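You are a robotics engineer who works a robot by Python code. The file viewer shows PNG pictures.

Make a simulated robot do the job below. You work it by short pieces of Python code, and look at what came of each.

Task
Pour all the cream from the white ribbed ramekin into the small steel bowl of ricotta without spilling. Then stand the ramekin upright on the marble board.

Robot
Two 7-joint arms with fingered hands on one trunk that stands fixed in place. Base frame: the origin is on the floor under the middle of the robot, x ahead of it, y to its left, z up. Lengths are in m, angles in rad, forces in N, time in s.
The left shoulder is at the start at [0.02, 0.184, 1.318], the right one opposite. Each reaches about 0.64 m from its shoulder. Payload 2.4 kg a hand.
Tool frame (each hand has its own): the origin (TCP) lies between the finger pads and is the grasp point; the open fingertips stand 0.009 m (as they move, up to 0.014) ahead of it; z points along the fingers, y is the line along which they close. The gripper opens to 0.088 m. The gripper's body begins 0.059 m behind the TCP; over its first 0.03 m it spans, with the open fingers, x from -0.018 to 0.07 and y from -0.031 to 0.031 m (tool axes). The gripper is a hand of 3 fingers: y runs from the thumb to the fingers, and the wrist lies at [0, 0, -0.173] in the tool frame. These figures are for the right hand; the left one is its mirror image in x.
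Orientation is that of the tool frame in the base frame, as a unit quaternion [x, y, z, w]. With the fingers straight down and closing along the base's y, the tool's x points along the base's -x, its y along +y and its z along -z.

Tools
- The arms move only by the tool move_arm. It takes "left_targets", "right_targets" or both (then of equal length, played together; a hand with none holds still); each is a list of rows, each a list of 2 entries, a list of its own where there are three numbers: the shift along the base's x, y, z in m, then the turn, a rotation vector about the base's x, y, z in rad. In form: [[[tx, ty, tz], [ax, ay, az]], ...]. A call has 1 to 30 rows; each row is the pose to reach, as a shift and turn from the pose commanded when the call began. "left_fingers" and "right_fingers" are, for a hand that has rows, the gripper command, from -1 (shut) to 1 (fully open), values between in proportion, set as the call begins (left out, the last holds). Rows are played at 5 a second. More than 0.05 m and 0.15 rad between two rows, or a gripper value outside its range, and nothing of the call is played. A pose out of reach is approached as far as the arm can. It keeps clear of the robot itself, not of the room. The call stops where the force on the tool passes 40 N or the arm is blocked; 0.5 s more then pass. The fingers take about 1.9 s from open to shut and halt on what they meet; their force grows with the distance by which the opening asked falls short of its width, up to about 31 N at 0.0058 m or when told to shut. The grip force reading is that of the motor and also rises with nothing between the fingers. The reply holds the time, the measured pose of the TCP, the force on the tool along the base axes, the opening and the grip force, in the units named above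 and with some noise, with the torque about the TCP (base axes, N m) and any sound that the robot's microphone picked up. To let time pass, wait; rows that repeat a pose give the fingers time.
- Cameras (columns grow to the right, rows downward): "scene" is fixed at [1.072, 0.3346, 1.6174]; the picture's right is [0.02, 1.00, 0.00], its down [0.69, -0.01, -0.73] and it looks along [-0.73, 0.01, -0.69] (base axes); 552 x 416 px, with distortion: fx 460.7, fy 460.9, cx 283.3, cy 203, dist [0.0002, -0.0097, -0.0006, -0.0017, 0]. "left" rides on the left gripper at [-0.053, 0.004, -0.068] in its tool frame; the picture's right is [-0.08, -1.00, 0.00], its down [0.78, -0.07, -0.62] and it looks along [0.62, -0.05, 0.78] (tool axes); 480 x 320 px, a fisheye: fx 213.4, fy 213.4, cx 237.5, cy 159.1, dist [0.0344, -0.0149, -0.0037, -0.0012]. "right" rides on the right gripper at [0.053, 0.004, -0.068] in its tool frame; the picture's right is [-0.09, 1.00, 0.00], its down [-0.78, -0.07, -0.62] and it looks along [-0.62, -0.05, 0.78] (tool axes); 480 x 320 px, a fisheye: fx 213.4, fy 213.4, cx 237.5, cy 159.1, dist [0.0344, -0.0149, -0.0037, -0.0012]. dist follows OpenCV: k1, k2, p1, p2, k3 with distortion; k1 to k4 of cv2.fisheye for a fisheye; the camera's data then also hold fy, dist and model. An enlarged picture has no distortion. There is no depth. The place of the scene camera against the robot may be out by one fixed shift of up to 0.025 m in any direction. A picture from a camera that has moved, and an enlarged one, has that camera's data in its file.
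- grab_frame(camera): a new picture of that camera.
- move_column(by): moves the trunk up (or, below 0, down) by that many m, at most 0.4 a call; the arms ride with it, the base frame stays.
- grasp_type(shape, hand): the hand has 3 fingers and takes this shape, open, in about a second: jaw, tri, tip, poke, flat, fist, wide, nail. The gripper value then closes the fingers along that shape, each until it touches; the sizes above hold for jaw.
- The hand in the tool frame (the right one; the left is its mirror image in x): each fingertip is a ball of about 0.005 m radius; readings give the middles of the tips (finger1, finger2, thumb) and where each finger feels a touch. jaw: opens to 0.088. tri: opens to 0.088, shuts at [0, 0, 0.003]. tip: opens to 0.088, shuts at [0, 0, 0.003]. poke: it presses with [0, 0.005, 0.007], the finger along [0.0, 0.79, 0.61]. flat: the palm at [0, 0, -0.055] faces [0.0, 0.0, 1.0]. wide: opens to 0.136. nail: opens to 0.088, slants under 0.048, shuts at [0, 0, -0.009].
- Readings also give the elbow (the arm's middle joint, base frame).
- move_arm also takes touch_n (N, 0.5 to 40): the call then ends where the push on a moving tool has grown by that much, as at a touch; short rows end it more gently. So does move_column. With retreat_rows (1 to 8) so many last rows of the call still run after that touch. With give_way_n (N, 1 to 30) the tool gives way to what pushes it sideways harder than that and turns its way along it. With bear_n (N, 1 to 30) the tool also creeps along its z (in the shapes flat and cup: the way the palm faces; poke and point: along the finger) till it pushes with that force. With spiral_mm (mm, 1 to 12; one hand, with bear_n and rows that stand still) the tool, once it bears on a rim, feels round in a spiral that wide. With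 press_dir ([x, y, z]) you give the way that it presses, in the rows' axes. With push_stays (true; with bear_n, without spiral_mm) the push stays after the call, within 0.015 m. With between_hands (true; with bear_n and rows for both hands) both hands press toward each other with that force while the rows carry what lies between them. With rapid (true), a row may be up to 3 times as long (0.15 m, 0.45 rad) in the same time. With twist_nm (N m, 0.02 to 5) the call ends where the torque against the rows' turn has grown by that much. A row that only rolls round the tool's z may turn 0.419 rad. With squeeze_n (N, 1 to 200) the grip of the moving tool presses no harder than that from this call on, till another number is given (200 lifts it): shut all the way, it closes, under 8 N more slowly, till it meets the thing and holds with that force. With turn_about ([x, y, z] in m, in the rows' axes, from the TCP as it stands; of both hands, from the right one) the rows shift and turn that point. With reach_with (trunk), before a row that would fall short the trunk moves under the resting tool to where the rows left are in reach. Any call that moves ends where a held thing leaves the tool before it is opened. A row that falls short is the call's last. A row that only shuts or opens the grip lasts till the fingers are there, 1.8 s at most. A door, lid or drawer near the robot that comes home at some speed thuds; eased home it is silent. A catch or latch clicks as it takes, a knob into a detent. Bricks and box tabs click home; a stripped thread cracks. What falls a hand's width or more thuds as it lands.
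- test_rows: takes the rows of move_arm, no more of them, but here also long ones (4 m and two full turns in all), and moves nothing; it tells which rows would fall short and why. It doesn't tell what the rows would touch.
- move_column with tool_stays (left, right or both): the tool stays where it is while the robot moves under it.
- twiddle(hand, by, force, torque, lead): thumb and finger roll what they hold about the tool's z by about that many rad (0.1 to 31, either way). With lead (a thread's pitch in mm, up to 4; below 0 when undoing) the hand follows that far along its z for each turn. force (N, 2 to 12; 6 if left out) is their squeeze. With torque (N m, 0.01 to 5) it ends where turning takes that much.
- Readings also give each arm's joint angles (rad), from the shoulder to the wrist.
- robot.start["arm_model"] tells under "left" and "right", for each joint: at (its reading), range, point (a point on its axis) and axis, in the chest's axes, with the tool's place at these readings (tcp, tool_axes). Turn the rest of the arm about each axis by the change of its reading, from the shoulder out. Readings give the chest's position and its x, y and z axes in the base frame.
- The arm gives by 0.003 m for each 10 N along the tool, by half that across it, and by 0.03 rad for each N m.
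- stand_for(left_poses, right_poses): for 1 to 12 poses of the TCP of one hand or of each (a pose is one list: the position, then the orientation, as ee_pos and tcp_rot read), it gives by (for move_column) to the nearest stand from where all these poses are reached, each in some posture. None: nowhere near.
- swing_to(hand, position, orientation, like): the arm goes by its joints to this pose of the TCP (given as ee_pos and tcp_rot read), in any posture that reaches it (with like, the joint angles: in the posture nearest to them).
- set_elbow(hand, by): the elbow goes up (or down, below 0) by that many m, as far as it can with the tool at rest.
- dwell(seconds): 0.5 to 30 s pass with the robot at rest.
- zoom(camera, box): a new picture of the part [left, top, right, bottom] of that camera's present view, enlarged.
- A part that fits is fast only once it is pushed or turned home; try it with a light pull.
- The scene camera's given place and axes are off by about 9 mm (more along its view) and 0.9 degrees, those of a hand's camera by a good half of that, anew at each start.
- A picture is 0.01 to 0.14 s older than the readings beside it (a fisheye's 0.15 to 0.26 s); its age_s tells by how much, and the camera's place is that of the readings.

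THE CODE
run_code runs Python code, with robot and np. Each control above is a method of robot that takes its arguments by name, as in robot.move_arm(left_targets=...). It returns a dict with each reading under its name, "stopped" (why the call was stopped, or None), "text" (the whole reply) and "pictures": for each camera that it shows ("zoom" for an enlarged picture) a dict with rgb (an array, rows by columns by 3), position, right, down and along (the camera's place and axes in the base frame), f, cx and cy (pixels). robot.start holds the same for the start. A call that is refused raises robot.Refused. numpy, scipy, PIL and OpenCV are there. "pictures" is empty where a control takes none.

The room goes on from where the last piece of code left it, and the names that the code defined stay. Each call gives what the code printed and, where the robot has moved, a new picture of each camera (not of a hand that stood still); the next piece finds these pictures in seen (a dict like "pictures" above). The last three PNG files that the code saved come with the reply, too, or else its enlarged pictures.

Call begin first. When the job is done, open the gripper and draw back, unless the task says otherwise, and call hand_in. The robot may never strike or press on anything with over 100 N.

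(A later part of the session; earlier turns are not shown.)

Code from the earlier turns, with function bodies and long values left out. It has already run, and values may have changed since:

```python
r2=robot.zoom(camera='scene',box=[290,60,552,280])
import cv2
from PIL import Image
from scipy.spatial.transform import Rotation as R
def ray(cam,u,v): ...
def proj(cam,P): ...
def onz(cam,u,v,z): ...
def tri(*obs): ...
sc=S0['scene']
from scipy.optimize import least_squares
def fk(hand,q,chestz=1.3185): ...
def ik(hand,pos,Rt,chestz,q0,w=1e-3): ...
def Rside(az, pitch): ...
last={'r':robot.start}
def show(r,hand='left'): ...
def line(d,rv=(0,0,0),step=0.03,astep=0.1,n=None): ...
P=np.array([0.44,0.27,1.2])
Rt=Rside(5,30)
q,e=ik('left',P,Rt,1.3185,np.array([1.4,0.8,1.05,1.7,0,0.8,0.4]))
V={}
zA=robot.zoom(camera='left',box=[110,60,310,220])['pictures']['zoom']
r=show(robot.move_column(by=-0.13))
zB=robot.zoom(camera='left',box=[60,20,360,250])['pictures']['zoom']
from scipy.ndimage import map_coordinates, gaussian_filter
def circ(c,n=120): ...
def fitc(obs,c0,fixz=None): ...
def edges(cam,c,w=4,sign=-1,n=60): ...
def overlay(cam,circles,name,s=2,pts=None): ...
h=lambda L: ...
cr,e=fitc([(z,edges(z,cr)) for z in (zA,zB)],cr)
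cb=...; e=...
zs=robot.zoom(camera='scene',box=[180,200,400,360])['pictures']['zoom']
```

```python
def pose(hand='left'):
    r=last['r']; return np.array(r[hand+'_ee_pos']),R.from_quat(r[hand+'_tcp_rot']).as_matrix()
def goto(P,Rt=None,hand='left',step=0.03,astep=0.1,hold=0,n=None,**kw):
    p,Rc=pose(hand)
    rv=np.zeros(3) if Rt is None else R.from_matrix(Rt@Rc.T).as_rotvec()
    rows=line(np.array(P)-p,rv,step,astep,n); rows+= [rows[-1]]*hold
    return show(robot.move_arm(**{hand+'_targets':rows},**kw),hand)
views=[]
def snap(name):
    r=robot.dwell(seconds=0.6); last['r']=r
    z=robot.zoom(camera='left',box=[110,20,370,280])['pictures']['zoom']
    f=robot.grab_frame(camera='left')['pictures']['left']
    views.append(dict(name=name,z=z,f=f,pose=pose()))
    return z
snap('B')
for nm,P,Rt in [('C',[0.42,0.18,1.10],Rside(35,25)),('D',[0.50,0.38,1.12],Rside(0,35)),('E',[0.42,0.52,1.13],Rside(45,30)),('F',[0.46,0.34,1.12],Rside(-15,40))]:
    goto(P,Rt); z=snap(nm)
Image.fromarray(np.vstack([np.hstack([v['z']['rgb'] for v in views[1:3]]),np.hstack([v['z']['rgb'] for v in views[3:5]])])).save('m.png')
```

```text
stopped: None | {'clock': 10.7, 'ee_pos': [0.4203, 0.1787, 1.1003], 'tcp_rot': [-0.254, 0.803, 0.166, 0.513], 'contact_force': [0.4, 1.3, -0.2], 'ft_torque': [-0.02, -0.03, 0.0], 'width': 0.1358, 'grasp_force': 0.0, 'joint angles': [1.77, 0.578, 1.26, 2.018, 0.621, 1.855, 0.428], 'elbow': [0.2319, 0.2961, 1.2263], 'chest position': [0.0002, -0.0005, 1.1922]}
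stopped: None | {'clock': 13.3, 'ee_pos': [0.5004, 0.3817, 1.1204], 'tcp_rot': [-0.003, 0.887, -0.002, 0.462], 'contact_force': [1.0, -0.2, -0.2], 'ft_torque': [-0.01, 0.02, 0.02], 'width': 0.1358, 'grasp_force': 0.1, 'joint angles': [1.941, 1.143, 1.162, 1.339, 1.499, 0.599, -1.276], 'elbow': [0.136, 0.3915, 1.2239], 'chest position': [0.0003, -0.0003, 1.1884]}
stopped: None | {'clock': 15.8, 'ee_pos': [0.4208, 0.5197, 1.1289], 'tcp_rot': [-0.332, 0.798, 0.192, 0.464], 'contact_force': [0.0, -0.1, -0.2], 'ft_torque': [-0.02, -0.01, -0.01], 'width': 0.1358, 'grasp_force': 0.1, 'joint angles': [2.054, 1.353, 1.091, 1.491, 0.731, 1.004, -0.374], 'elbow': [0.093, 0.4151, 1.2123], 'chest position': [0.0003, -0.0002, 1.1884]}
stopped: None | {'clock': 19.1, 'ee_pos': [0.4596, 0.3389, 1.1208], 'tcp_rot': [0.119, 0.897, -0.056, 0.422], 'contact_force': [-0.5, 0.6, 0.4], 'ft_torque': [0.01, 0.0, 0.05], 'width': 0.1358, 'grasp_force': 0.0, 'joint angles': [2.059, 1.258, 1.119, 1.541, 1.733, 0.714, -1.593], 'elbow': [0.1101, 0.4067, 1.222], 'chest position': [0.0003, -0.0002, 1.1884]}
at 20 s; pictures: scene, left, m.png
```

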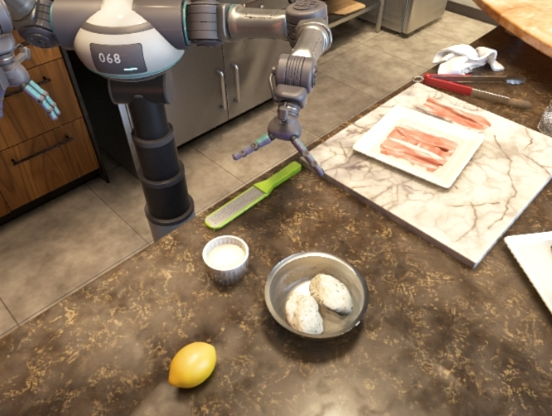

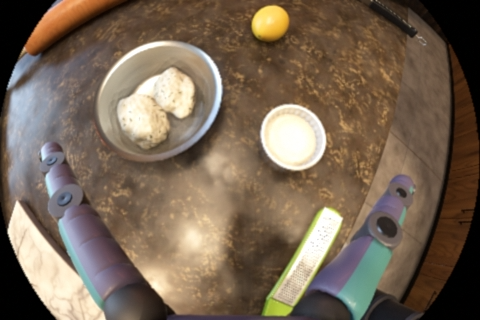

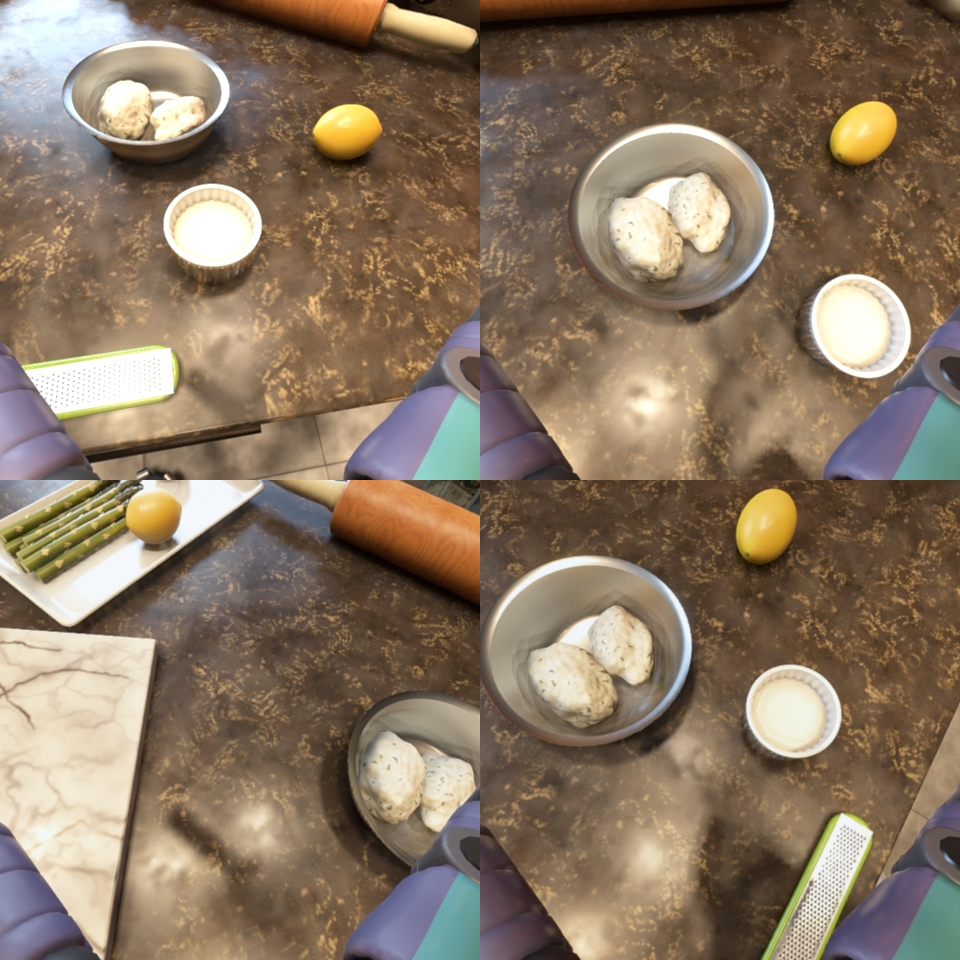

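```python
def rays(cam,uv):
    uv=np.asarray(uv,float)
    d=np.c_[(uv[:,0]-cam['cx'])/cam['f'],(uv[:,1]-cam['cy'])/cam.get('fy',cam['f']),np.ones(len(uv))]
    return d@np.array([cam['right'],cam['down'],cam['along']])
def onzs(cam,uv,z):
    d=rays(cam,uv);o=np.array(cam['position']);return o+d*((z-o[2])/d[:,2])[:,None]
X0,Y0,RES=0.25,0.0,0.001
def ortho(cam,z=0.905,N=650,M=750):
    xs,ys=np.meshgrid(X0+RES*np.arange(N),Y0+RES*np.arange(M),indexing='ij')
    P=np.c_[xs.ravel(),ys.ravel(),np.full(xs.size,z)]
    uv=proj(cam,P).astype(np.float32)
    uv[((P-cam['position'])@cam['along'])<0.01]=-10
    return cv2.remap(np.ascontiguousarray(cam['rgb']),uv[:,0].reshape(N,M),uv[:,1].reshape(N,M),cv2.INTER_CUBIC)
zs2=robot.zoom(camera='scene',box=[150,190,450,416])['pictures']['zoom']
cams=[zA,zB]+[v['z'] for v in views]+[zs,zs2]; ish=[1]*7+[0,0]
sift=cv2.SIFT_create(4000,contrastThreshold=0.02)
F=[]
for c in cams:
    g=cv2.cvtColor(ortho(c),cv2.COLOR_RGB2GRAY); k,d=sift.detectAndCompute(g,None)
    P=np.array([[X0+RES*p.pt[1],Y0+RES*p.pt[0],0.905] for p in k]); F.append((P,proj(c,P),d))
M=[]
bf=cv2.BFMatcher()
for i in range(len(cams)):
    for j in range(i+1,len(cams)):
        m=[a for a,b in bf.knnMatch(F[i][2],F[j][2],k=2) if a.distance<0.75*b.distance]
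        a=np.array([x.queryIdx for x in m]);b=np.array([x.trainIdx for x in m])
        if len(a)<10: continue
        ok=np.linalg.norm(F[i][0][a]-F[j][0][b],axis=1)<0.04
        a,b=a[ok],b[ok]
        if len(a)<15: continue
        H,inl=cv2.findHomography(F[i][0][a,:2]*1000,F[j][0][b,:2]*1000,cv2.RANSAC,1.5)
        inl=inl.ravel()>0
        if inl.sum()>=15:
            M.append((i,j,F[i][1][a[inl]],F[j][1][b[inl]])); print(i,j,inl.sum(),(F[i][0][a[inl]]-F[j][0][b[inl]]).mean(0)[:2])
def corr(cam,x):
    A=np.array([cam['right'],cam['down'],cam['along']]).T
    u,_,vt=np.linalg.svd(A);A=u@vt
    c=dict(cam); c['position']=np.array(cam['position'])+A@x[:3]
    B=A@R.from_rotvec(x[3:6]).as_matrix(); c['right'],c['down'],c['along']=B.T; return c
def allc(x):
    out=[]
    for k,c in enumerate(cams):
        out.append(corr(corr(c,x[1:7]),x[13+6*k:19+6*k]) if ish[k] else corr(c,x[7:13]))
    return out
def res(x):
    cc=allc(x);o=[]
    for i,j,a,b in M:
        o.append((onzs(cc[i],a,x[0])-onzs(cc[j],b,x[0]))[:,:2].ravel()/0.0007*np.sqrt(min(1,40/len(a))))
    o+= [x[1:4]/0.004,x[4:7]/0.008,x[7:10]/0.02,x[10:13]/0.015,(x[13:].reshape(-1,6)/[.0005,.0005,.0005,.002,.002,.002]).ravel()]
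    return np.concatenate(o)
x0=np.zeros(13+42);x0[0]=0.905
s=least_squares(res,x0,loss='soft_l1',x_scale=0.003);xc=s.x
print('z',xc[0],'hand',xc[1:7],'scene',xc[7:13],np.abs(s.fun).mean());print(xc[13:].reshape(-1,6))
print(np.sqrt(np.diag(np.linalg.inv(s.jac.T@s.jac)))[:13])
```

```text
0 1 585 [-0.0016 -0.0006]
0 2 888 [-0.0022  0.    ]
0 3 619 [-0.0063 -0.0069]
0 4 1244 [-0.0006  0.0041]
0 5 256 [-0.0067  0.0062]
0 6 839 [-0.0017  0.0034]
0 7 121 [0.     0.0131]
0 8 353 [0.0008 0.0141]
1 2 1452 [-0.0001  0.0002]
1 3 1025 [-0.0038 -0.0068]
1 4 666 [0.0028 0.0052]
1 5 168 [-0.0034  0.0111]
1 6 813 [-0.0008  0.0034]
1 7 178 [-0.0052  0.0135]
1 8 367 [-0.0021  0.0129]
2 3 1196 [-0.0034 -0.0067]
2 4 882 [0.0032 0.0046]
2 5 73 [-0.0035  0.0105]
2 6 1122 [-0.0003  0.003 ]
2 7 155 [-0.0029  0.0131]
2 8 359 [0.0002 0.0123]
3 4 747 [0.0068 0.0117]
3 5 92 [0.001  0.0184]
3 6 985 [0.0026 0.0095]
3 7 226 [-0.002   0.0193]
3 8 410 [0.0008 0.0185]
4 5 556 [-0.0057  0.0036]
4 6 937 [-0.0018 -0.0011]
4 7 174 [-0.006   0.0111]
4 8 423 [-0.0043  0.0123]
5 6 114 [ 0.0049 -0.0051]
5 7 124 [-0.0047  0.0081]
5 8 390 [-0.0049  0.0106]
6 7 173 [-0.0031  0.0094]
6 8 431 [0.0007 0.0091]
7 8 1010 [0.0001 0.0001]
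z 0.9078593699452367 hand [-0.0005  0.0018  0.009  -0.0104 -0.002   0.0065] scene [ 0.0134 -0.0068  0.0299 -0.0031 -0.0051 -0.014 ] 0.04717004732812545
[[-0.0002  0.0001 -0.0005 -0.     -0.0002 -0.0007]
 [ 0.0002 -0.0017  0.0001  0.0003 -0.0001 -0.0009]
 [ 0.0001 -0.0017  0.0002  0.0003 -0.0002 -0.001 ]
 [-0.0007  0.0005  0.0009 -0.0009 -0.0012  0.0008]
 [ 0.0006  0.     -0.0005 -0.0007  0.0002 -0.0005]
 [-0.      0.0002  0.0007 -0.0003  0.0006  0.0013]
 [-0.0001  0.0004 -0.0005  0.0007  0.0007  0.0016]]
[0.006  0.0017 0.0021 0.0057 0.0009 0.0014 0.0033 0.0032 0.0043 0.0052
 0.0005 0.0025 0.0024]
at 20 s; pictures: 034_zoom.png
```

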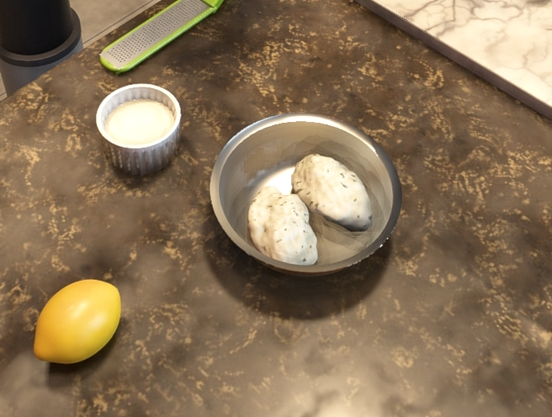

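```python
cc=allc(xc)
CH=lambda c:corr(c,xc[1:7]); CS=lambda c:corr(c,xc[7:13])
cr=np.array([0.5026,0.2477,0.955,0.0435]);cb=np.array([0.595,0.412,0.962,0.089])
use=[0,1,2,3,4,6,7,8]
cr,e=fitc([(cc[0],h([(556,668),(778,675),(665,562),(668,779)])),(cc[1],h([(568,552),(755,562),(655,470),(670,642)])),(cc[7],h([(113,285),(344,272),(232,192),(228,367)]))],cr);print(cr,e)
for it in range(2):
    cr,e=fitc([(cc[k],edges(cc[k],cr,w=2.5)) for k in use],cr);print(cr,e)
cb,e=fitc([(cc[0],h([(310,221),(518,385),(265,597),(70,390),(450,530),(450,268)])),(cc[1],h([(372,223),(539,345),(345,491),(165,370),(480,445),(230,265),(220,460)])),(cc[7],h([(423,480),(947,490),(680,272),(690,703)]))],cb);print(cb,e)
cb,e=fitc([(cc[k],edges(cc[k],cb,w=2.5,sign=0)) for k in use],cb);print(cb,e)
overlay(cc[4],[cr,cb],'o1.png');overlay(cc[7],[cr,cb,[cr[0],cr[1],xc[0],0.04]],'o2.png');overlay(cc[3],[cr,cb,[cr[0],cr[1],xc[0],0.04]],'o3.png')
```

```text
[0.4976 0.2492 0.9577 0.0417] 0.3011989706454693
[0.4976 0.2492 0.9575 0.0419] 0.1101922761900506
[0.4976 0.2492 0.9575 0.0419] 0.12893091578783125
[0.5863 0.4096 0.9627 0.0871] 0.5457757716724007
[0.5869 0.4097 0.9624 0.0872] 0.6617201073350749
at 20 s; pictures: o1.png, o2.png, o3.png
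```

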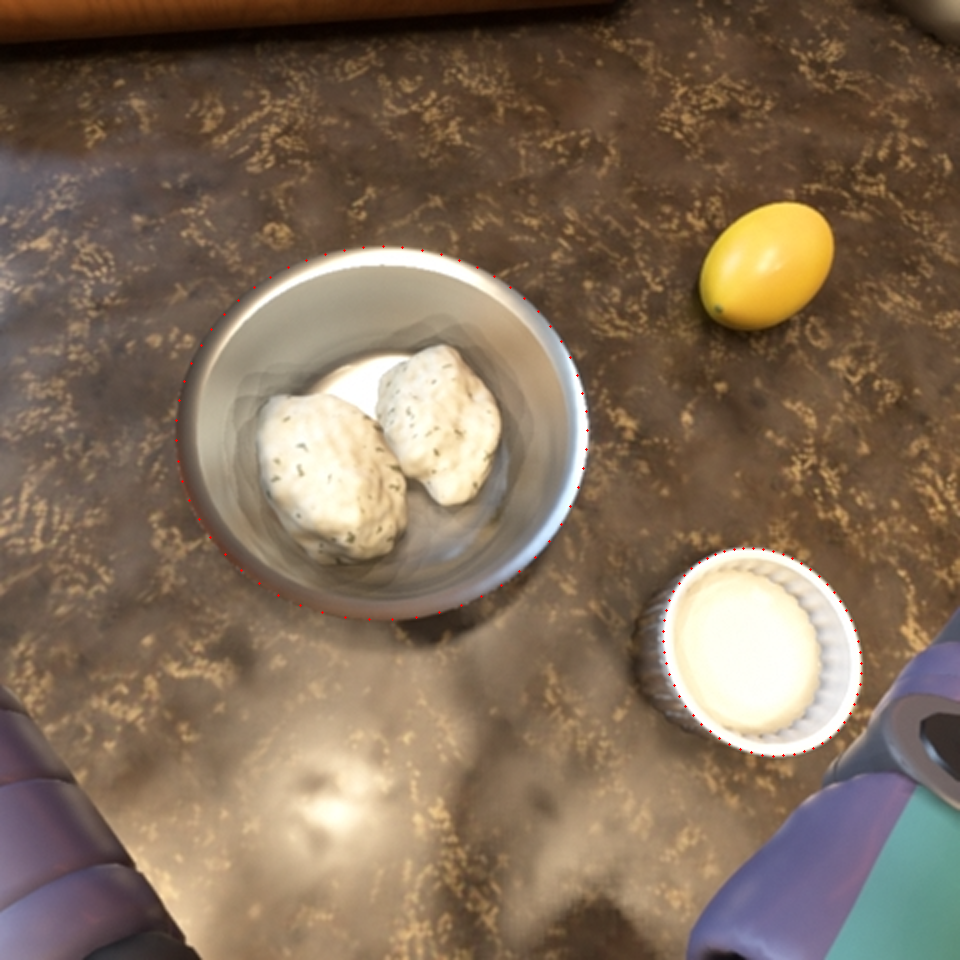

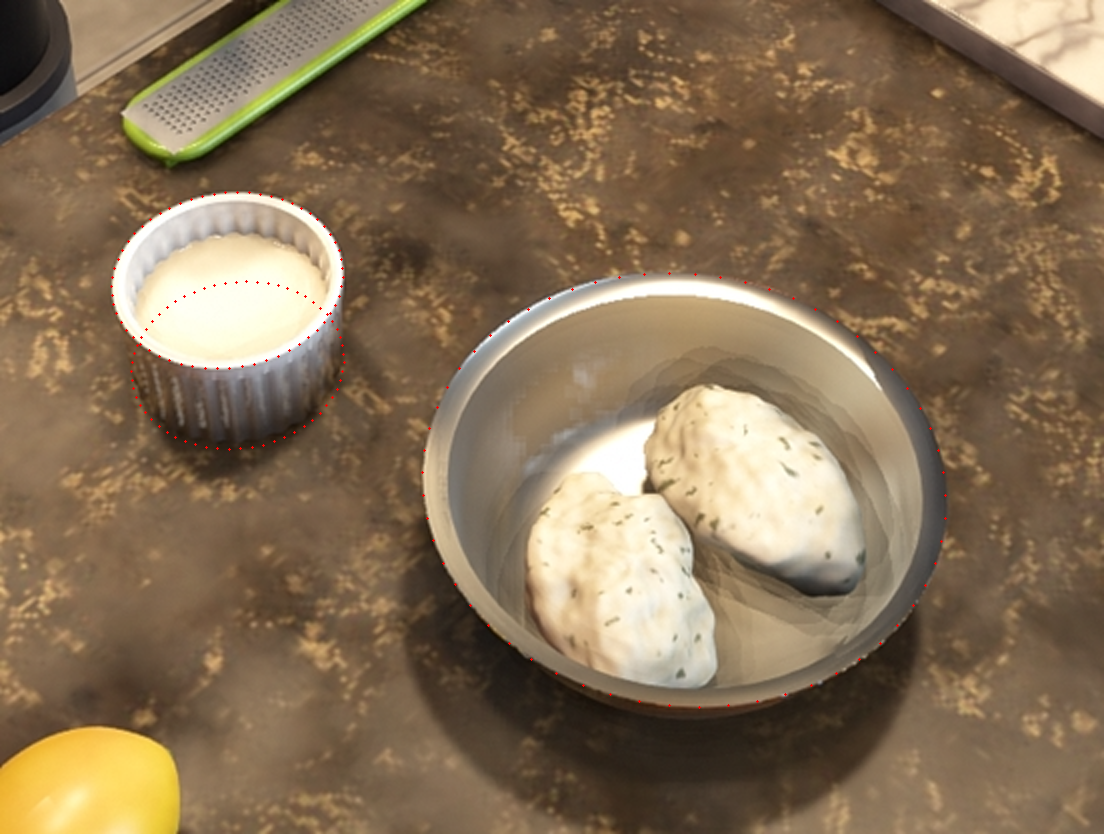

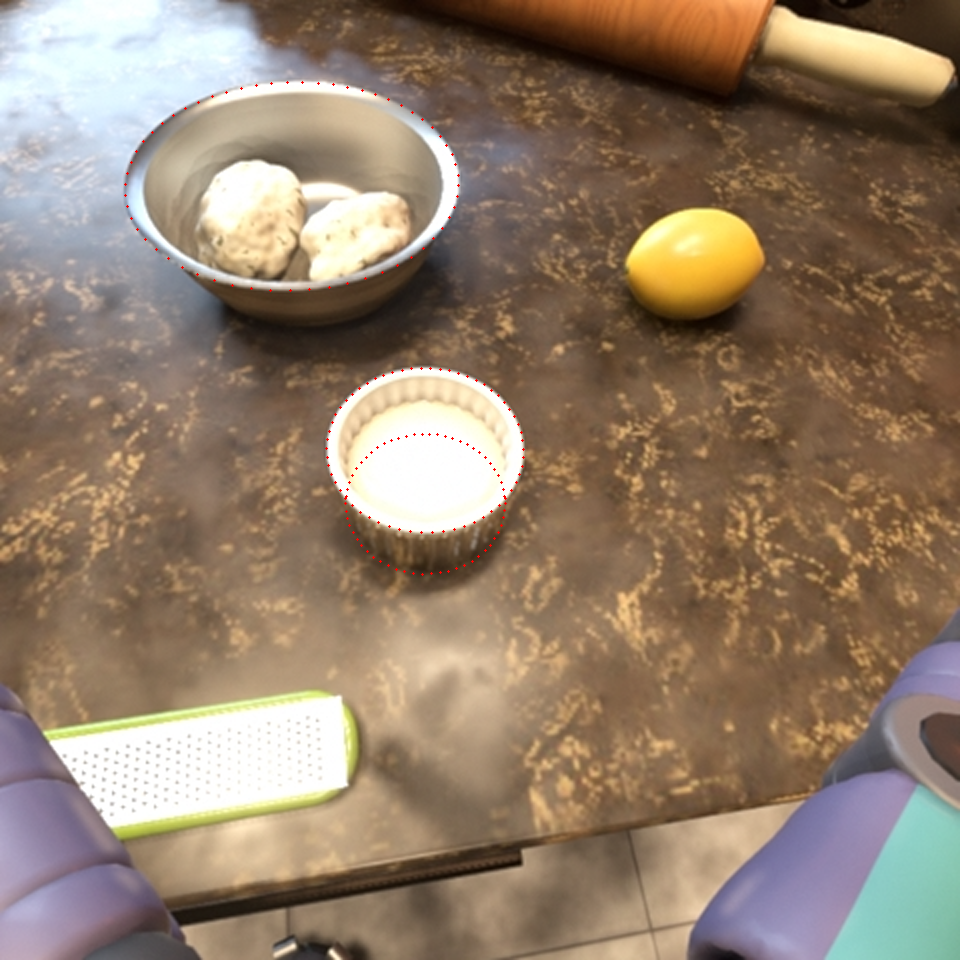

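```python
# cream level (far inner edge seen in scene), ricotta heights, board and plate corners
print('cream far edge',tri((cc[7],*h([(232,235)])[0]),(cc[7],*h([(232,235)])[0]) ) if False else [ (z,np.hypot(*(onz(cc[7],*h([(232,236)])[0],z)-cr[:3])[:2]).round(4)) for z in (0.945,0.94,0.937,0.934)])
scc=CS(sc)
zb=CS(r2['pictures']['zoom'])
print('board corner',tri((cc[5],156,159.5),(zb,378,388)))
for n,(u,v,z) in dict(b1=(46,184,.925),b2=(378,388,.925),b3=(268,43,.925),p1=(146,166,.945),p2=(329,241,.945),p3=(396,145,.945),p4=(229,86,.945)).items(): print(n,onz(zb,u,v,z))
def az(a): return np.array([np.cos(np.radians(a)),np.sin(np.radians(a)),0])
def pourpose(L,Av,s,beta,p,th,up=0.025,rad=0.042):
    u=az(Av+s*90); Rr=R.from_rotvec(np.cross([0,0,1],u)*np.radians(th)).as_matrix()
    return np.array(L)-Rr@(rad*u+np.array([0,0,up])), Rr@Rside(Av+s*beta,p)
for s_,Av in [(1,18),(-1,22)]:
    cz=1.13
    q,e=ik('left',np.array([0.498,0.249,0.935]),Rside(5,20),cz,np.array([1.6,0.87,1.05,1.7,0.1,0.8,0.3]));print('grasp',q.round(2))
    for th in [0,15,30,45,60,75,90,105,120]:
        P,Rt=pourpose([0.56,0.395,1.0],Av,s_,30,20,th)
        q,e=ik('left',P,Rt,cz,q); print(s_,th,P.round(3),q.round(2),round(e,4),fk('left',q,cz)[2][[3,5]].round(3).tolist())
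```

```text
cream far edge [(0.945, np.float64(0.0308)), (0.94, np.float64(0.0353)), (0.937, np.float64(0.0379)), (0.934, np.float64(0.0406))]
board corner (array([0.4994, 0.717 , 0.924 ]), [0.0006641446123117859, 0.0006641446123118065])
b1 [0.1738 0.3962 0.925 ]
b2 [0.5006 0.7157 0.925 ]
b3 [-0.1856  0.7542  0.925 ]
p1 [0.1623 0.5215 0.945 ]
p2 [0.3035 0.7144 0.945 ]
p3 [0.1153 0.8517 0.945 ]
p4 [-0.0266  0.6605  0.945 ]
grasp [ 1.52  0.89  1.07  1.67 -0.1   0.83  0.41]
1 0 [0.573 0.355 0.975] [1.42 0.36 1.35 0.54 0.41 0.96 0.09] 0.0 [[0.249, 0.245, 1.088], [0.464, 0.234, 1.034]]
1 15 [0.575 0.35  0.987] [1.47 0.48 1.45 0.71 0.52 0.95 0.14] 0.0 [[0.242, 0.271, 1.103], [0.46, 0.247, 1.065]]
1 30 [0.575 0.349 0.999] [1.49 0.57 1.55 0.81 0.64 0.91 0.18] 0.0 [[0.234, 0.292, 1.112], [0.454, 0.266, 1.091]]
1 45 [0.575 0.35  1.012] [1.49 0.66 1.65 0.87 0.8  0.84 0.19] 0.0 [[0.224, 0.311, 1.116], [0.445, 0.292, 1.111]]
1 60 [0.573 0.354 1.024] [1.48 0.74 1.76 0.88 0.98 0.75 0.16] 0.0 [[0.214, 0.326, 1.116], [0.436, 0.321, 1.124]]
1 75 [0.571 0.362 1.034] [1.43 0.79 1.88 0.87 1.21 0.68 0.08] 0.0 [[0.204, 0.337, 1.113], [0.426, 0.353, 1.128]]
1 90 [0.568 0.371 1.042] [ 1.36  0.83  2.04  0.81  1.48  0.63 -0.06] 0.0 [[0.198, 0.344, 1.104], [0.415, 0.384, 1.123]]
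1 105 [0.564 0.382 1.047] [ 1.27  0.82  2.25  0.71  1.75  0.64 -0.25] 0.0 [[0.195, 0.345, 1.094], [0.406, 0.413, 1.11]]
1 120 [0.56  0.394 1.049] [ 1.22  0.77  2.46  0.54  1.98  0.71 -0.45] 0.0 [[0.199, 0.338, 1.087], [0.398, 0.438, 1.09]]
grasp [ 1.52  0.89  1.07  1.67 -0.1   0.83  0.41]
-1 0 [0.544 0.434 0.975] [ 1.35  0.74  1.33  0.25  0.09 -0.63  0.04] 0.0011 [[0.207, 0.327, 1.081], [0.382, 0.456, 1.034]]
-1 15 [0.542 0.439 0.987] [ 1.56  0.86  1.05  0.58 -0.1  -0.4   0.16] 0.0 [[0.193, 0.35, 1.116], [0.388, 0.445, 1.065]]
-1 30 [0.542 0.44  0.999] [ 1.8   0.81  0.64  0.73 -0.25 -0.27  0.34] 0.0 [[0.196, 0.346, 1.15], [0.396, 0.425, 1.091]]
-1 45 [0.542 0.439 1.012] [ 1.96  0.64  0.22  0.82 -0.3  -0.19  0.52] 0.0 [[0.209, 0.323, 1.181], [0.406, 0.401, 1.111]]
-1 60 [0.544 0.435 1.024] [ 2.01  0.43 -0.13  0.86 -0.3  -0.16  0.67] 0.0 [[0.226, 0.286, 1.199], [0.417, 0.372, 1.124]]
-1 75 [0.547 0.427 1.034] [ 1.97  0.22 -0.42  0.87 -0.31 -0.17  0.8 ] 0.0 [[0.242, 0.246, 1.199], [0.43, 0.341, 1.128]]
-1 90 [0.551 0.418 1.042] [ 1.89  0.05 -0.66  0.85 -0.34 -0.24  0.91] 0.0 [[0.253, 0.212, 1.184], [0.442, 0.31, 1.123]]
-1 105 [0.555 0.407 1.047] [ 1.77 -0.06 -0.86  0.78 -0.42 -0.34  0.98] 0.0 [[0.258, 0.19, 1.162], [0.454, 0.282, 1.11]]
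-1 120 [0.56  0.396 1.049] [ 1.65 -0.11 -1.    0.67 -0.51 -0.48  1.01] 0.0 [[0.26, 0.181, 1.136], [0.464, 0.258, 1.09]]
at 20 s; pictures: none, as the robot has not moved
```

```python
r=show(robot.grasp_type(shape='jaw',hand='left'))
r=goto([0.44,0.39,1.06],Rside(15,50),left_fingers=-0.6)
r=show(robot.move_column(by=-0.05))
r=goto([0.44,0.39,0.945],Rside(15,50),step=0.02,hold=2)
p,Rc=pose(); print([ (p+Rc@np.array(t)).round(4) for t in r['left_fingertips']])
```

```text
stopped: None | {'clock': 20.6, 'ee_pos': [0.4598, 0.3385, 1.1194], 'tcp_rot': [0.119, 0.897, -0.056, 0.422], 'contact_force': [0.2, -0.7, -0.1], 'ft_torque': [0.01, 0.0, 0.01], 'width': 0.0878, 'grasp_force': 0.1, 'joint angles': [2.058, 1.257, 1.117, 1.543, 1.73, 0.71, -1.588], 'elbow': [0.1101, 0.4067, 1.222], 'chest position': [0.0003, -0.0003, 1.1884]}
stopped: None | {'clock': 22.3, 'ee_pos': [0.4416, 0.3918, 1.0625], 'tcp_rot': [-0.125, 0.932, 0.044, 0.337], 'contact_force': [1.6, 0.3, 0.1], 'ft_torque': [0.01, 0.0, -0.01], 'width': 0.0196, 'grasp_force': 3.3, 'joint angles': [1.957, 1.248, 1.086, 1.588, 1.234, 0.892, -0.815], 'elbow': [0.1141, 0.4046, 1.2219], 'chest position': [0.0005, -0.0004, 1.1923]}
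stopped: None | {'clock': 23.5, 'ee_pos': [0.4394, 0.3899, 1.0121], 'tcp_rot': [-0.123, 0.932, 0.043, 0.338], 'contact_force': [0.3, -1.2, 0.0], 'ft_torque': [-0.04, -0.05, 0.02], 'width': 0.0173, 'grasp_force': 0.0, 'joint angles': [1.963, 1.25, 1.079, 1.595, 1.23, 0.89, -0.812], 'elbow': [0.116, 0.4039, 1.1674], 'chest position': [0.0009, -0.0002, 1.1432]}
stopped: None | {'clock': 24.7, 'ee_pos': [0.4401, 0.3925, 0.9458], 'tcp_rot': [-0.122, 0.932, 0.047, 0.338], 'contact_force': [0.8, -0.2, -0.2], 'ft_torque': [-0.02, -0.02, 0.02], 'width': 0.0173, 'grasp_force': 0.0, 'joint angles': [1.794, 1.201, 0.998, 1.543, 1.086, 0.682, -0.649], 'elbow': [0.125, 0.3991, 1.1539], 'chest position': [0.0008, -0.0002, 1.1432]}
[array([0.4445, 0.4081, 0.9489]), array([0.4322, 0.4049, 0.9384]), array([0.4463, 0.3792, 0.943 ])]
at 25 s; pictures: scene, right, left
```

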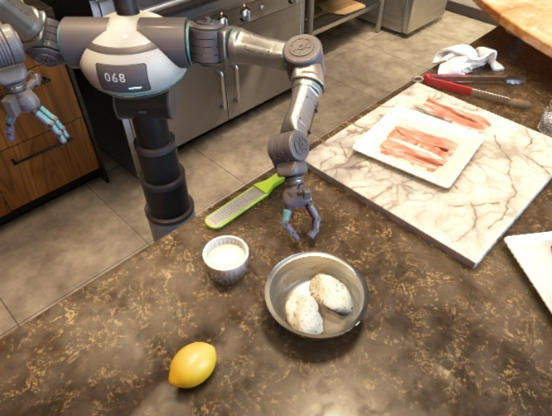

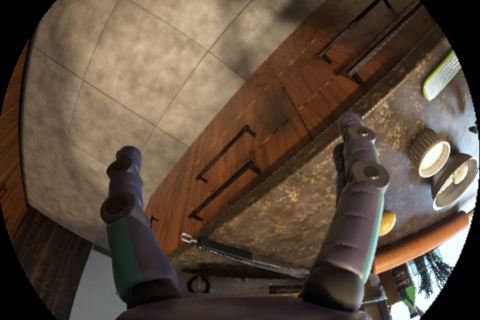

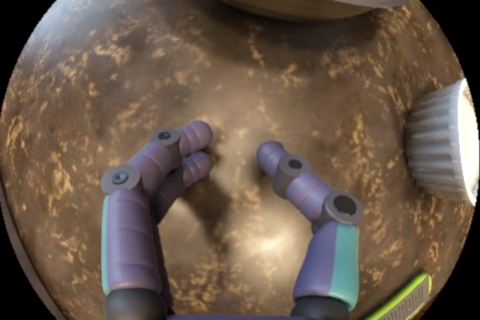

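```python
r=show(robot.move_arm(left_targets=line([0,0,-0.042],n=21),touch_n=2.5))
print(r['text'])
p,Rc=pose(); print([ (p+Rc@np.array(t)).round(4) for t in r['left_fingertips']])
r=show(robot.dwell(seconds=0.6))
p,Rc=pose(); print([ (p+Rc@np.array(t)).round(4) for t in r['left_fingertips']])
r=show(robot.move_arm(left_targets=line([0,0,0.02],n=2)))
```

```text
stopped: stopped in row 11 (left hand): the force on the tool changed by as much as was asked; the commanded pose now lies on the row's line, as far along as the tool got | {'clock': 27.4, 'ee_pos': [0.4408, 0.3913, 0.9278], 'tcp_rot': [-0.121, 0.932, 0.047, 0.338], 'contact_force': [0.7, -0.5, 2.3], 'ft_torque': [0.02, 0.03, -0.01], 'width': 0.0174, 'grasp_force': 0.0, 'joint angles': [1.747, 1.178, 0.983, 1.517, 1.045, 0.632, -0.6], 'elbow': [0.1338, 0.3963, 1.1472], 'chest position': [0.0008, -0.0003, 1.1431]}
clock: 27.4
left_ee_pos: [0.4408, 0.3913, 0.9278]
left_tcp_rot: [-0.121, 0.932, 0.047, 0.338]
left_contact_force: [0.7, -0.5, 2.3]
left_ft_torque: [0.02, 0.03, -0.01]
left_width: 0.0174
left_grasp_force: 0.0
left_shape: jaw
left_fingertips: [[-0.0083, 0.0139, 0.003], [0.0082, 0.014, 0.0029], [-0.0002, -0.0145, 0.0037]]
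left_touch: [-, [0.0118, 0.0132, 0.0092], -]
left_joint angles: [1.747, 1.178, 0.983, 1.517, 1.045, 0.632, -0.6]
left_elbow: [0.1338, 0.3963, 1.1472]
right_ee_pos: [0.3428, -0.1037, 1.1098]
right_tcp_rot: [-0.001, 1.0, 0.0, 0.0]
right_contact_force: [0.0, -0.1, 1.4]
right_ft_torque: [0.04, -0.03, -0.03]
right_width: 0.0879
right_grasp_force: 0.0
right_shape: jaw
right_fingertips: [[0.0088, 0.0492, 0.0041], [-0.0075, 0.0484, 0.0045], [-0.0006, -0.0503, 0.0032]]
right_joint angles: [2.594, 0.22, 0.611, 1.585, -0.499, -1.232, -0.93]
right_elbow: [0.1601, -0.2207, 1.3336]
left joints allow a turn about the tool's z of: [6.283, -3.665]
trunk travel left (down, up): [-0.357, 0.473]
chest position: [0.0008, -0.0003, 1.1431]
chest axes: [[1.0, 0.0, -0.0002], [0.0, 1.0, 0.0], [0.0002, 0.0, 1.0]]
stopped in row 11 (left hand): the force on the tool changed by as much as was asked; the commanded pose now lies on the row's line, as far along as the tool got
[array([0.4452, 0.4068, 0.9309]), array([0.4329, 0.4037, 0.9204]), array([0.447, 0.378, 0.925])]
stopped: None | {'clock': 28.0, 'ee_pos': [0.4401, 0.392, 0.9276], 'tcp_rot': [-0.121, 0.932, 0.047, 0.338], 'contact_force': [-1.4, -0.1, 1.8], 'ft_torque': [0.04, 0.01, 0.02], 'width': 0.0174, 'grasp_force': 0.0, 'joint angles': [1.747, 1.18, 0.983, 1.522, 1.042, 0.634, -0.595], 'elbow': [0.1338, 0.3963, 1.1472], 'chest position': [0.0007, -0.0003, 1.1432]}
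[array([0.4445, 0.4075, 0.9307]), array([0.4322, 0.4044, 0.9202]), array([0.4463, 0.3787, 0.9248])]
stopped: None | {'clock': 28.8, 'ee_pos': [0.4407, 0.3909, 0.9479], 'tcp_rot': [-0.122, 0.932, 0.046, 0.339], 'contact_force': [-0.9, 0.1, -0.6], 'ft_torque': [-0.01, -0.01, 0.02], 'width': 0.0173, 'grasp_force': 0.1, 'joint angles': [1.81, 1.204, 0.99, 1.553, 1.087, 0.691, -0.648], 'elbow': [0.1253, 0.4003, 1.1546], 'chest position': [0.0009, -0.0001, 1.1432]}
at 29 s; pictures: scene
```

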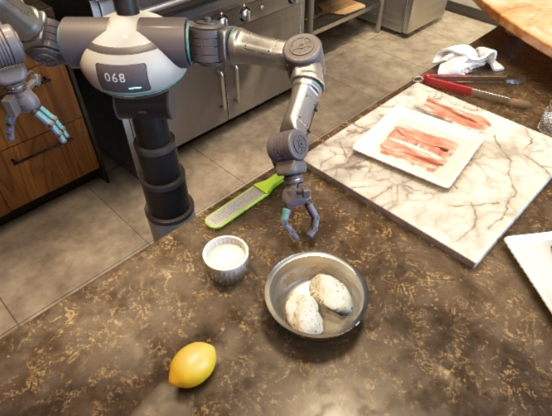

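```python
ZT=0.914
s=least_squares(lambda x:np.r_[res(x),(x[0]-ZT)/0.0002],np.r_[ZT,xc[1:]],x_scale=0.003);xc=s.x
print('z',xc[0],'hand',xc[1:7],'scene',xc[7:13],np.abs(s.fun).mean())
cc=allc(xc)
cr,e=fitc([(cc[0],h([(556,668),(778,675),(665,562),(668,779)])),(cc[1],h([(568,552),(755,562),(655,470),(670,642)])),(cc[7],h([(113,285),(344,272),(232,192),(228,367)]))],cr)
for it in range(2): cr,e=fitc([(cc[k],edges(cc[k],cr,w=2.5)) for k in use],cr)
print(cr,e)
cb,e=fitc([(cc[0],h([(310,221),(518,385),(265,597),(70,390),(450,530),(450,268)])),(cc[1],h([(372,223),(539,345),(345,491),(165,370),(480,445),(230,265),(220,460)])),(cc[7],h([(423,480),(947,490),(680,272),(690,703)]))],cb)
cb,e=fitc([(cc[k],edges(cc[k],cb,w=2.5,sign=0)) for k in use],cb);print(cb,e)
r=goto([0.44,0.39,1.03],Rside(15,45),left_fingers=1)
r=show(robot.grasp_type(shape='wide',hand='left'))
AZG,PG=10,20
Pg=np.array([cr[0],cr[1],ZT+0.026]); Rg=Rside(AZG,PG)
r=goto(Pg-0.07*az(AZG)+[0,0,0.075],Rg,hold=2)
```

```text
z 0.9139770178326578 hand [ 0.001  -0.0008  0.0028 -0.0107 -0.0011  0.009 ] scene [ 0.0108 -0.0111  0.0237 -0.0031 -0.0032 -0.0122] 0.047630602742874194
[0.4978 0.2478 0.9637 0.042 ] 0.12797313584819694
[0.5877 0.4084 0.9685 0.0874] 0.6688321446805372
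stopped: None | {'clock': 29.8, 'ee_pos': [0.4406, 0.391, 1.0313], 'tcp_rot': [-0.121, 0.917, 0.049, 0.378], 'contact_force': [0.0, -1.0, -0.6], 'ft_torque': [0.03, 0.01, 0.0], 'width': 0.0625, 'grasp_force': 0.1, 'joint angles': [2.03, 1.283, 1.047, 1.658, 1.147, 0.871, -0.747], 'elbow': [0.1056, 0.4056, 1.1692], 'chest position': [0.0009, -0.0001, 1.1432]}
stopped: None | {'clock': 31.1, 'ee_pos': [0.4406, 0.391, 1.0311], 'tcp_rot': [-0.122, 0.917, 0.05, 0.378], 'contact_force': [0.0, 0.4, 0.5], 'ft_torque': [0.03, -0.01, -0.02], 'width': 0.1349, 'grasp_force': 0.1, 'joint angles': [2.028, 1.283, 1.047, 1.656, 1.145, 0.869, -0.747], 'elbow': [0.1056, 0.4056, 1.1692], 'chest position': [0.0009, -0.0002, 1.1432]}
stopped: None | {'clock': 32.7, 'ee_pos': [0.4272, 0.2354, 1.0149], 'tcp_rot': [-0.07, 0.815, 0.05, 0.574], 'contact_force': [-1.0, 0.0, 0.6], 'ft_torque': [0.0, 0.03, 0.01], 'width': 0.1357, 'grasp_force': 0.1, 'joint angles': [1.747, 1.073, 1.059, 2.199, 0.11, 1.213, 0.241], 'elbow': [0.1546, 0.3815, 1.1487], 'chest position': [-0.0006, -0.0, 1.1389]}
at 33 s; pictures: scene, left
```

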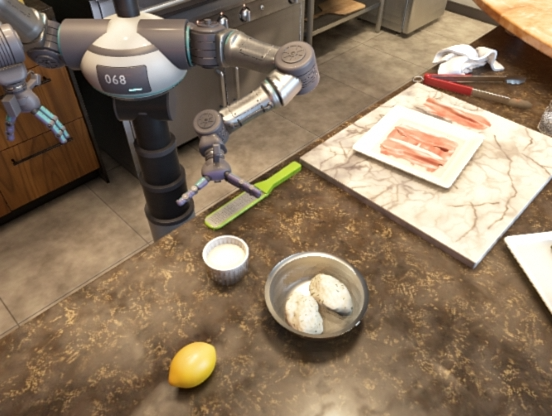

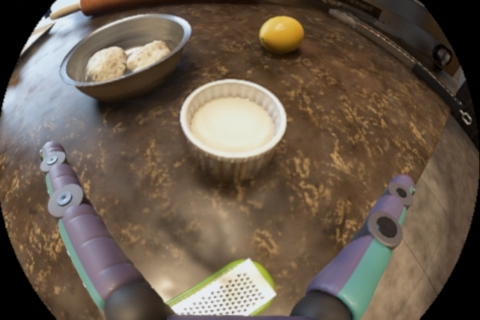

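```python
r=show(robot.dwell(seconds=3)); F0=np.array(r['left_contact_force']);T0=np.array(r['left_ft_torque'])
f=robot.grab_frame(camera='left')['pictures']['left']
overlay(CH(f),[cr,cb,[cr[0],cr[1],ZT,0.037]],'o1.png')
r=goto(Pg-0.04*az(AZG)+[0,0,0.018],Rg,step=0.015)
r=goto(Pg,Rg,step=0.008,hold=2,touch_n=4)
r=show(robot.dwell(seconds=0.5))
f=robot.grab_frame(camera='left')['pictures']['left']
overlay(CH(f),[cr],'o2.png')
z=robot.zoom(camera='scene',box=[160,190,300,300])['pictures']['zoom']
Image.fromarray(z['rgb']).save('o3.png')
```

```text
stopped: None | {'clock': 35.7, 'ee_pos': [0.4274, 0.2356, 1.0148], 'tcp_rot': [-0.07, 0.815, 0.05, 0.573], 'contact_force': [0.0, 0.4, -0.1], 'ft_torque': [-0.01, -0.01, 0.0], 'width': 0.1357, 'grasp_force': 0.1, 'joint angles': [1.749, 1.073, 1.059, 2.197, 0.112, 1.211, 0.239], 'elbow': [0.1546, 0.3815, 1.1487], 'chest position': [-0.0005, -0.0001, 1.1389]}
stopped: None | {'clock': 37.3, 'ee_pos': [0.4586, 0.2418, 0.9563], 'tcp_rot': [-0.069, 0.818, 0.05, 0.569], 'contact_force': [-0.1, 0.0, 0.6], 'ft_torque': [-0.02, 0.0, -0.01], 'width': 0.1357, 'grasp_force': 0.1, 'joint angles': [1.585, 0.941, 1.023, 1.93, -0.035, 1.096, 0.394], 'elbow': [0.1755, 0.3651, 1.1269], 'chest position': [-0.0005, -0.0001, 1.1389]}
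stopped: None | {'clock': 39.6, 'ee_pos': [0.4963, 0.2469, 0.9405], 'tcp_rot': [-0.072, 0.816, 0.051, 0.571], 'contact_force': [0.3, -0.4, -0.4], 'ft_torque': [0.01, 0.01, -0.02], 'width': 0.1357, 'grasp_force': 0.1, 'joint angles': [1.534, 0.824, 1.035, 1.672, -0.035, 0.963, 0.445], 'elbow': [0.1979, 0.3453, 1.1205], 'chest position': [-0.0005, -0.0001, 1.1389]}
stopped: None | {'clock': 40.1, 'ee_pos': [0.4963, 0.2468, 0.9406], 'tcp_rot': [-0.072, 0.816, 0.051, 0.571], 'contact_force': [0.5, -0.2, 0.3], 'ft_torque': [-0.03, 0.04, 0.01], 'width': 0.1357, 'grasp_force': 0.1, 'joint angles': [1.534, 0.824, 1.035, 1.674, -0.035, 0.963, 0.445], 'elbow': [0.1979, 0.3453, 1.1205], 'chest position': [-0.0005, -0.0001, 1.1389]}
at 40 s; pictures: scene, left, o1.png, o2.png, o3.png
```

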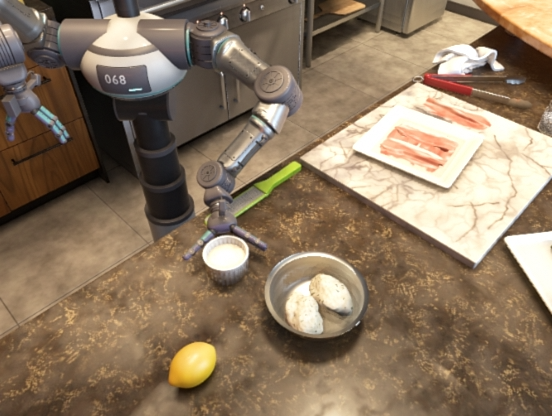

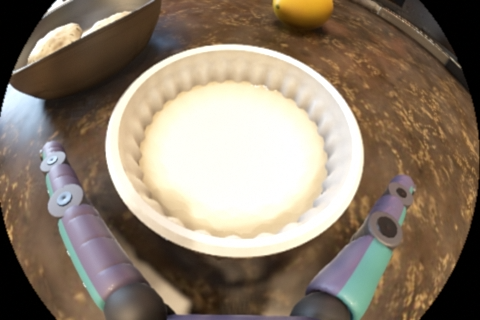

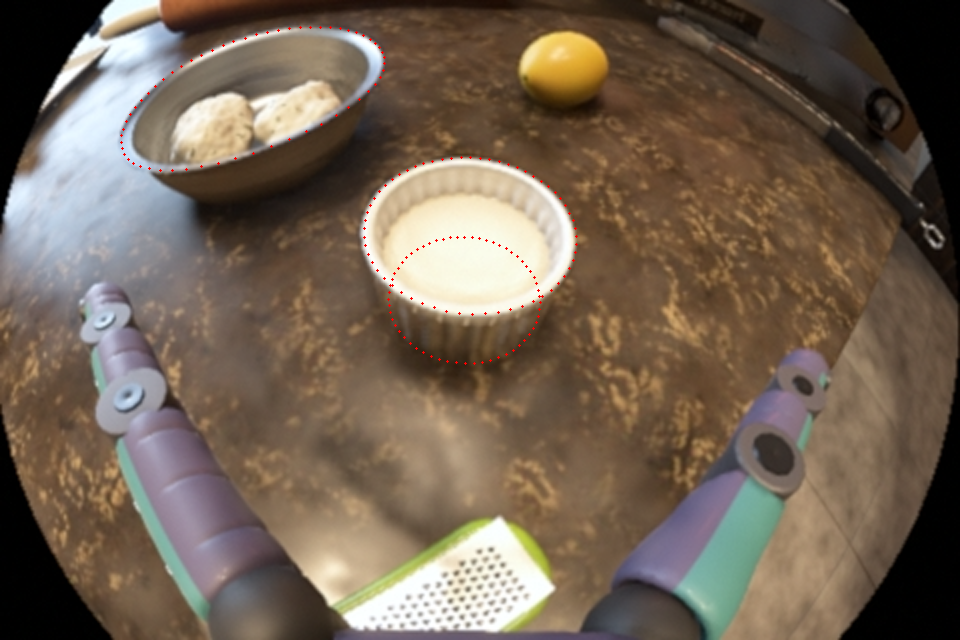

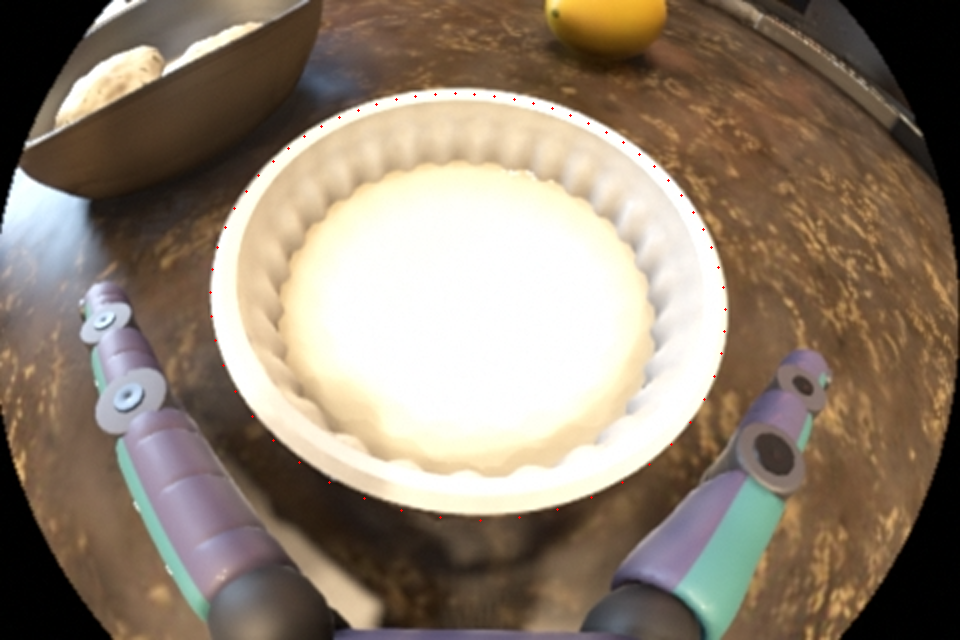

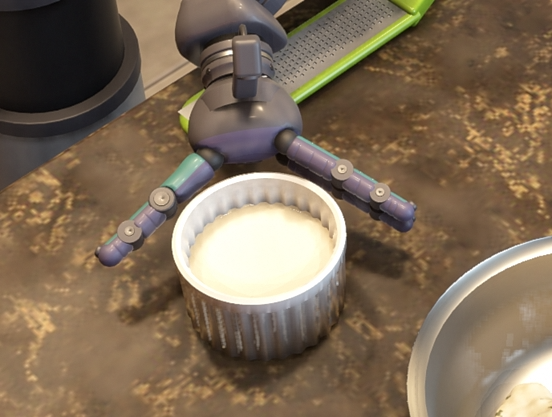

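```python
r=show(robot.move_arm(left_targets=line([0.0035,0.001,-0.001],n=2)+[[[0.0035,0.001,-0.001],[0,0,0]]]*3,left_fingers=0.35))
print(r['left_fingertips'],r.get('left_touch'))
z1=robot.zoom(camera='scene',box=[175,210,280,295])['pictures']['zoom']
Z=[[[0,0,0],[0,0,0]]]
r=show(robot.move_arm(left_targets=Z*8,left_fingers=-1,squeeze_n=6))
print(r['left_fingertips'],r.get('left_touch'))
z2=robot.zoom(camera='scene',box=[175,210,280,295])['pictures']['zoom']
```

```text
stopped: None | {'clock': 41.6, 'ee_pos': [0.5017, 0.2474, 0.94], 'tcp_rot': [-0.072, 0.816, 0.051, 0.571], 'contact_force': [-0.3, 0.5, 0.2], 'ft_torque': [0.03, -0.01, -0.01], 'width': 0.0907, 'grasp_force': 0.0, 'joint angles': [1.532, 0.813, 1.037, 1.646, -0.031, 0.946, 0.447], 'elbow': [0.1991, 0.3409, 1.118], 'chest position': [-0.0006, -0.0001, 1.1389]}
[[-0.0076, 0.0519, 0.0021], [0.0075, 0.0518, 0.0016], [-0.0005, -0.0525, 0.0006]] None
stopped: None | {'clock': 43.3, 'ee_pos': [0.5017, 0.2476, 0.94], 'tcp_rot': [-0.073, 0.816, 0.052, 0.571], 'contact_force': [-1.5, 1.4, 0.0], 'ft_torque': [0.0, -0.02, -0.02], 'width': 0.0837, 'grasp_force': 5.9, 'joint angles': [1.532, 0.813, 1.037, 1.646, -0.031, 0.948, 0.447], 'elbow': [0.1991, 0.3409, 1.118], 'chest position': [-0.0006, -0.0, 1.1389]}
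[[-0.0075, 0.0482, 0.0035], [0.0081, 0.042, 0.0037], [0.0003, -0.0471, 0.0035]] [[-0.0084, 0.0381, -0.0171], [0.007, 0.0383, 0.0044], [-0.0017, -0.037, -0.0179]]
at 43 s; pictures: scene, left, 057_zoom.png, 059_zoom.png
```

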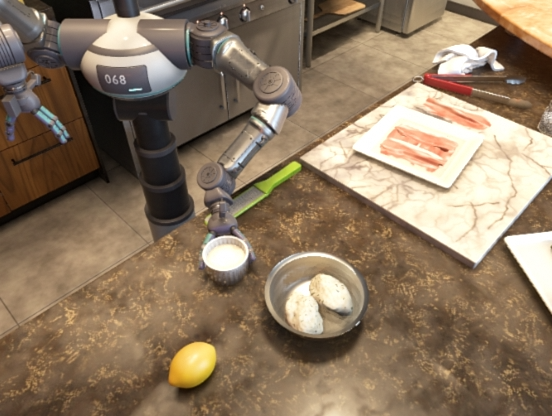

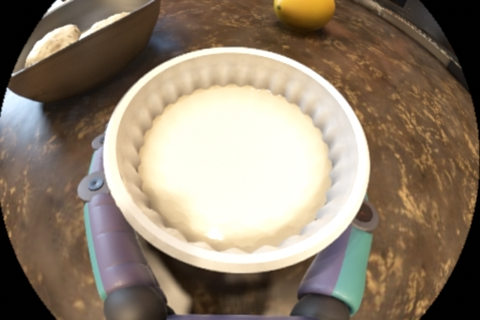

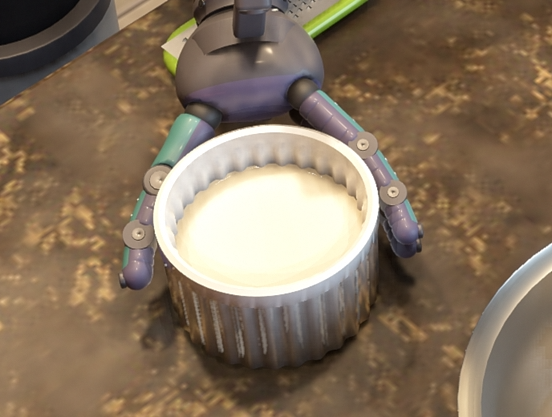

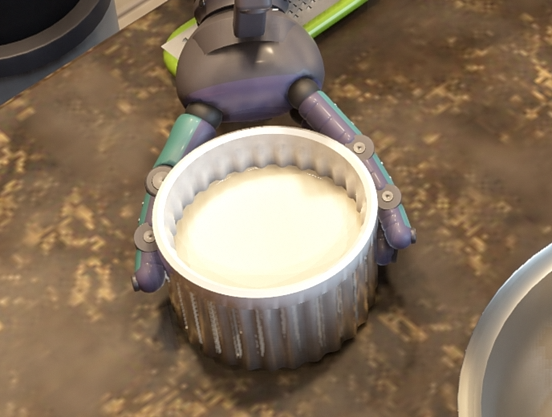

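```python
def rimfit(cam,c0,w=6,fixr=0.042):
    c=np.array(c0,float)
    for it in range(3):
        pts=edges(cam,c,w=w if it==0 else 3,n=72)
        def f(x): 
            P=np.array([onz(cam,u,v,x[2]) for u,v in pts]); return (np.hypot(P[:,0]-x[0],P[:,1]-x[1])-fixr)*1000
        s=least_squares(f,c[:3],loss='cauchy',f_scale=0.2); c=np.r_[s.x,fixr]
    return c,np.median(abs(s.fun))
f=CH(robot.grab_frame(camera='left')['pictures']['left'])
c1,e=rimfit(f,cr+[0.002,0,0,0]);print(c1,e,pose()[0])
r=show(robot.move_arm(left_targets=Z*4,left_fingers=0.42))
d=-0.006*az(AZG)
r=show(robot.move_arm(left_targets=line(d,n=3)+[[d.tolist(),[0,0,0]]]))
r=show(robot.move_arm(left_targets=Z*9,left_fingers=-1,squeeze_n=6))
print(r['left_fingertips'],r.get('left_touch'))
f=CH(robot.grab_frame(camera='left')['pictures']['left'])
c1,e=rimfit(f,c1);print(c1,e,pose()[0])
overlay(f,[c1],'o1.png')
z2=robot.zoom(camera='scene',box=[175,210,280,295])['pictures']['zoom'];Image.fromarray(z2['rgb']).save('o2.png')
```

```text
[0.5009 0.2474 0.9635 0.042 ] 0.13661112938878617 [0.5017 0.2476 0.94  ]
stopped: None | {'clock': 45.5, 'ee_pos': [0.5019, 0.2473, 0.94], 'tcp_rot': [-0.072, 0.816, 0.051, 0.571], 'contact_force': [0.4, -0.6, 0.7], 'ft_torque': [0.03, 0.0, 0.02], 'width': 0.0951, 'grasp_force': 0.1, 'joint angles': [1.532, 0.813, 1.037, 1.646, -0.031, 0.946, 0.447], 'elbow': [0.1991, 0.3409, 1.118], 'chest position': [-0.0005, -0.0001, 1.1389]}
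stopped: None | {'clock': 46.4, 'ee_pos': [0.4964, 0.2469, 0.9398], 'tcp_rot': [-0.072, 0.816, 0.051, 0.571], 'contact_force': [0.9, 0.0, 0.6], 'ft_torque': [-0.01, 0.0, 0.03], 'width': 0.095, 'grasp_force': 0.1, 'joint angles': [1.532, 0.826, 1.033, 1.676, -0.038, 0.965, 0.449], 'elbow': [0.198, 0.3414, 1.12], 'chest position': [-0.0005, -0.0001, 1.1389]}
stopped: None | {'clock': 49.4, 'ee_pos': [0.4965, 0.2468, 0.9398], 'tcp_rot': [-0.072, 0.816, 0.051, 0.571], 'contact_force': [1.0, -1.2, 0.0], 'ft_torque': [0.03, 0.01, 0.0], 'width': 0.0741, 'grasp_force': 6.2, 'joint angles': [1.532, 0.824, 1.033, 1.676, -0.038, 0.967, 0.449], 'elbow': [0.198, 0.3414, 1.12], 'chest position': [-0.0005, -0.0001, 1.1389]}
[[-0.0074, 0.0411, 0.003], [0.0077, 0.0395, 0.0031], [0.0003, -0.047, 0.0029]] [[-0.0081, 0.0368, 0.0041], [0.0074, 0.0361, 0.004], [-0.0004, -0.0429, -0.0006]]
[0.5006 0.2463 0.9638 0.042 ] 0.22589459382640897 [0.4965 0.2468 0.9398]
at 49 s; pictures: scene, left, o1.png, o2.png
```

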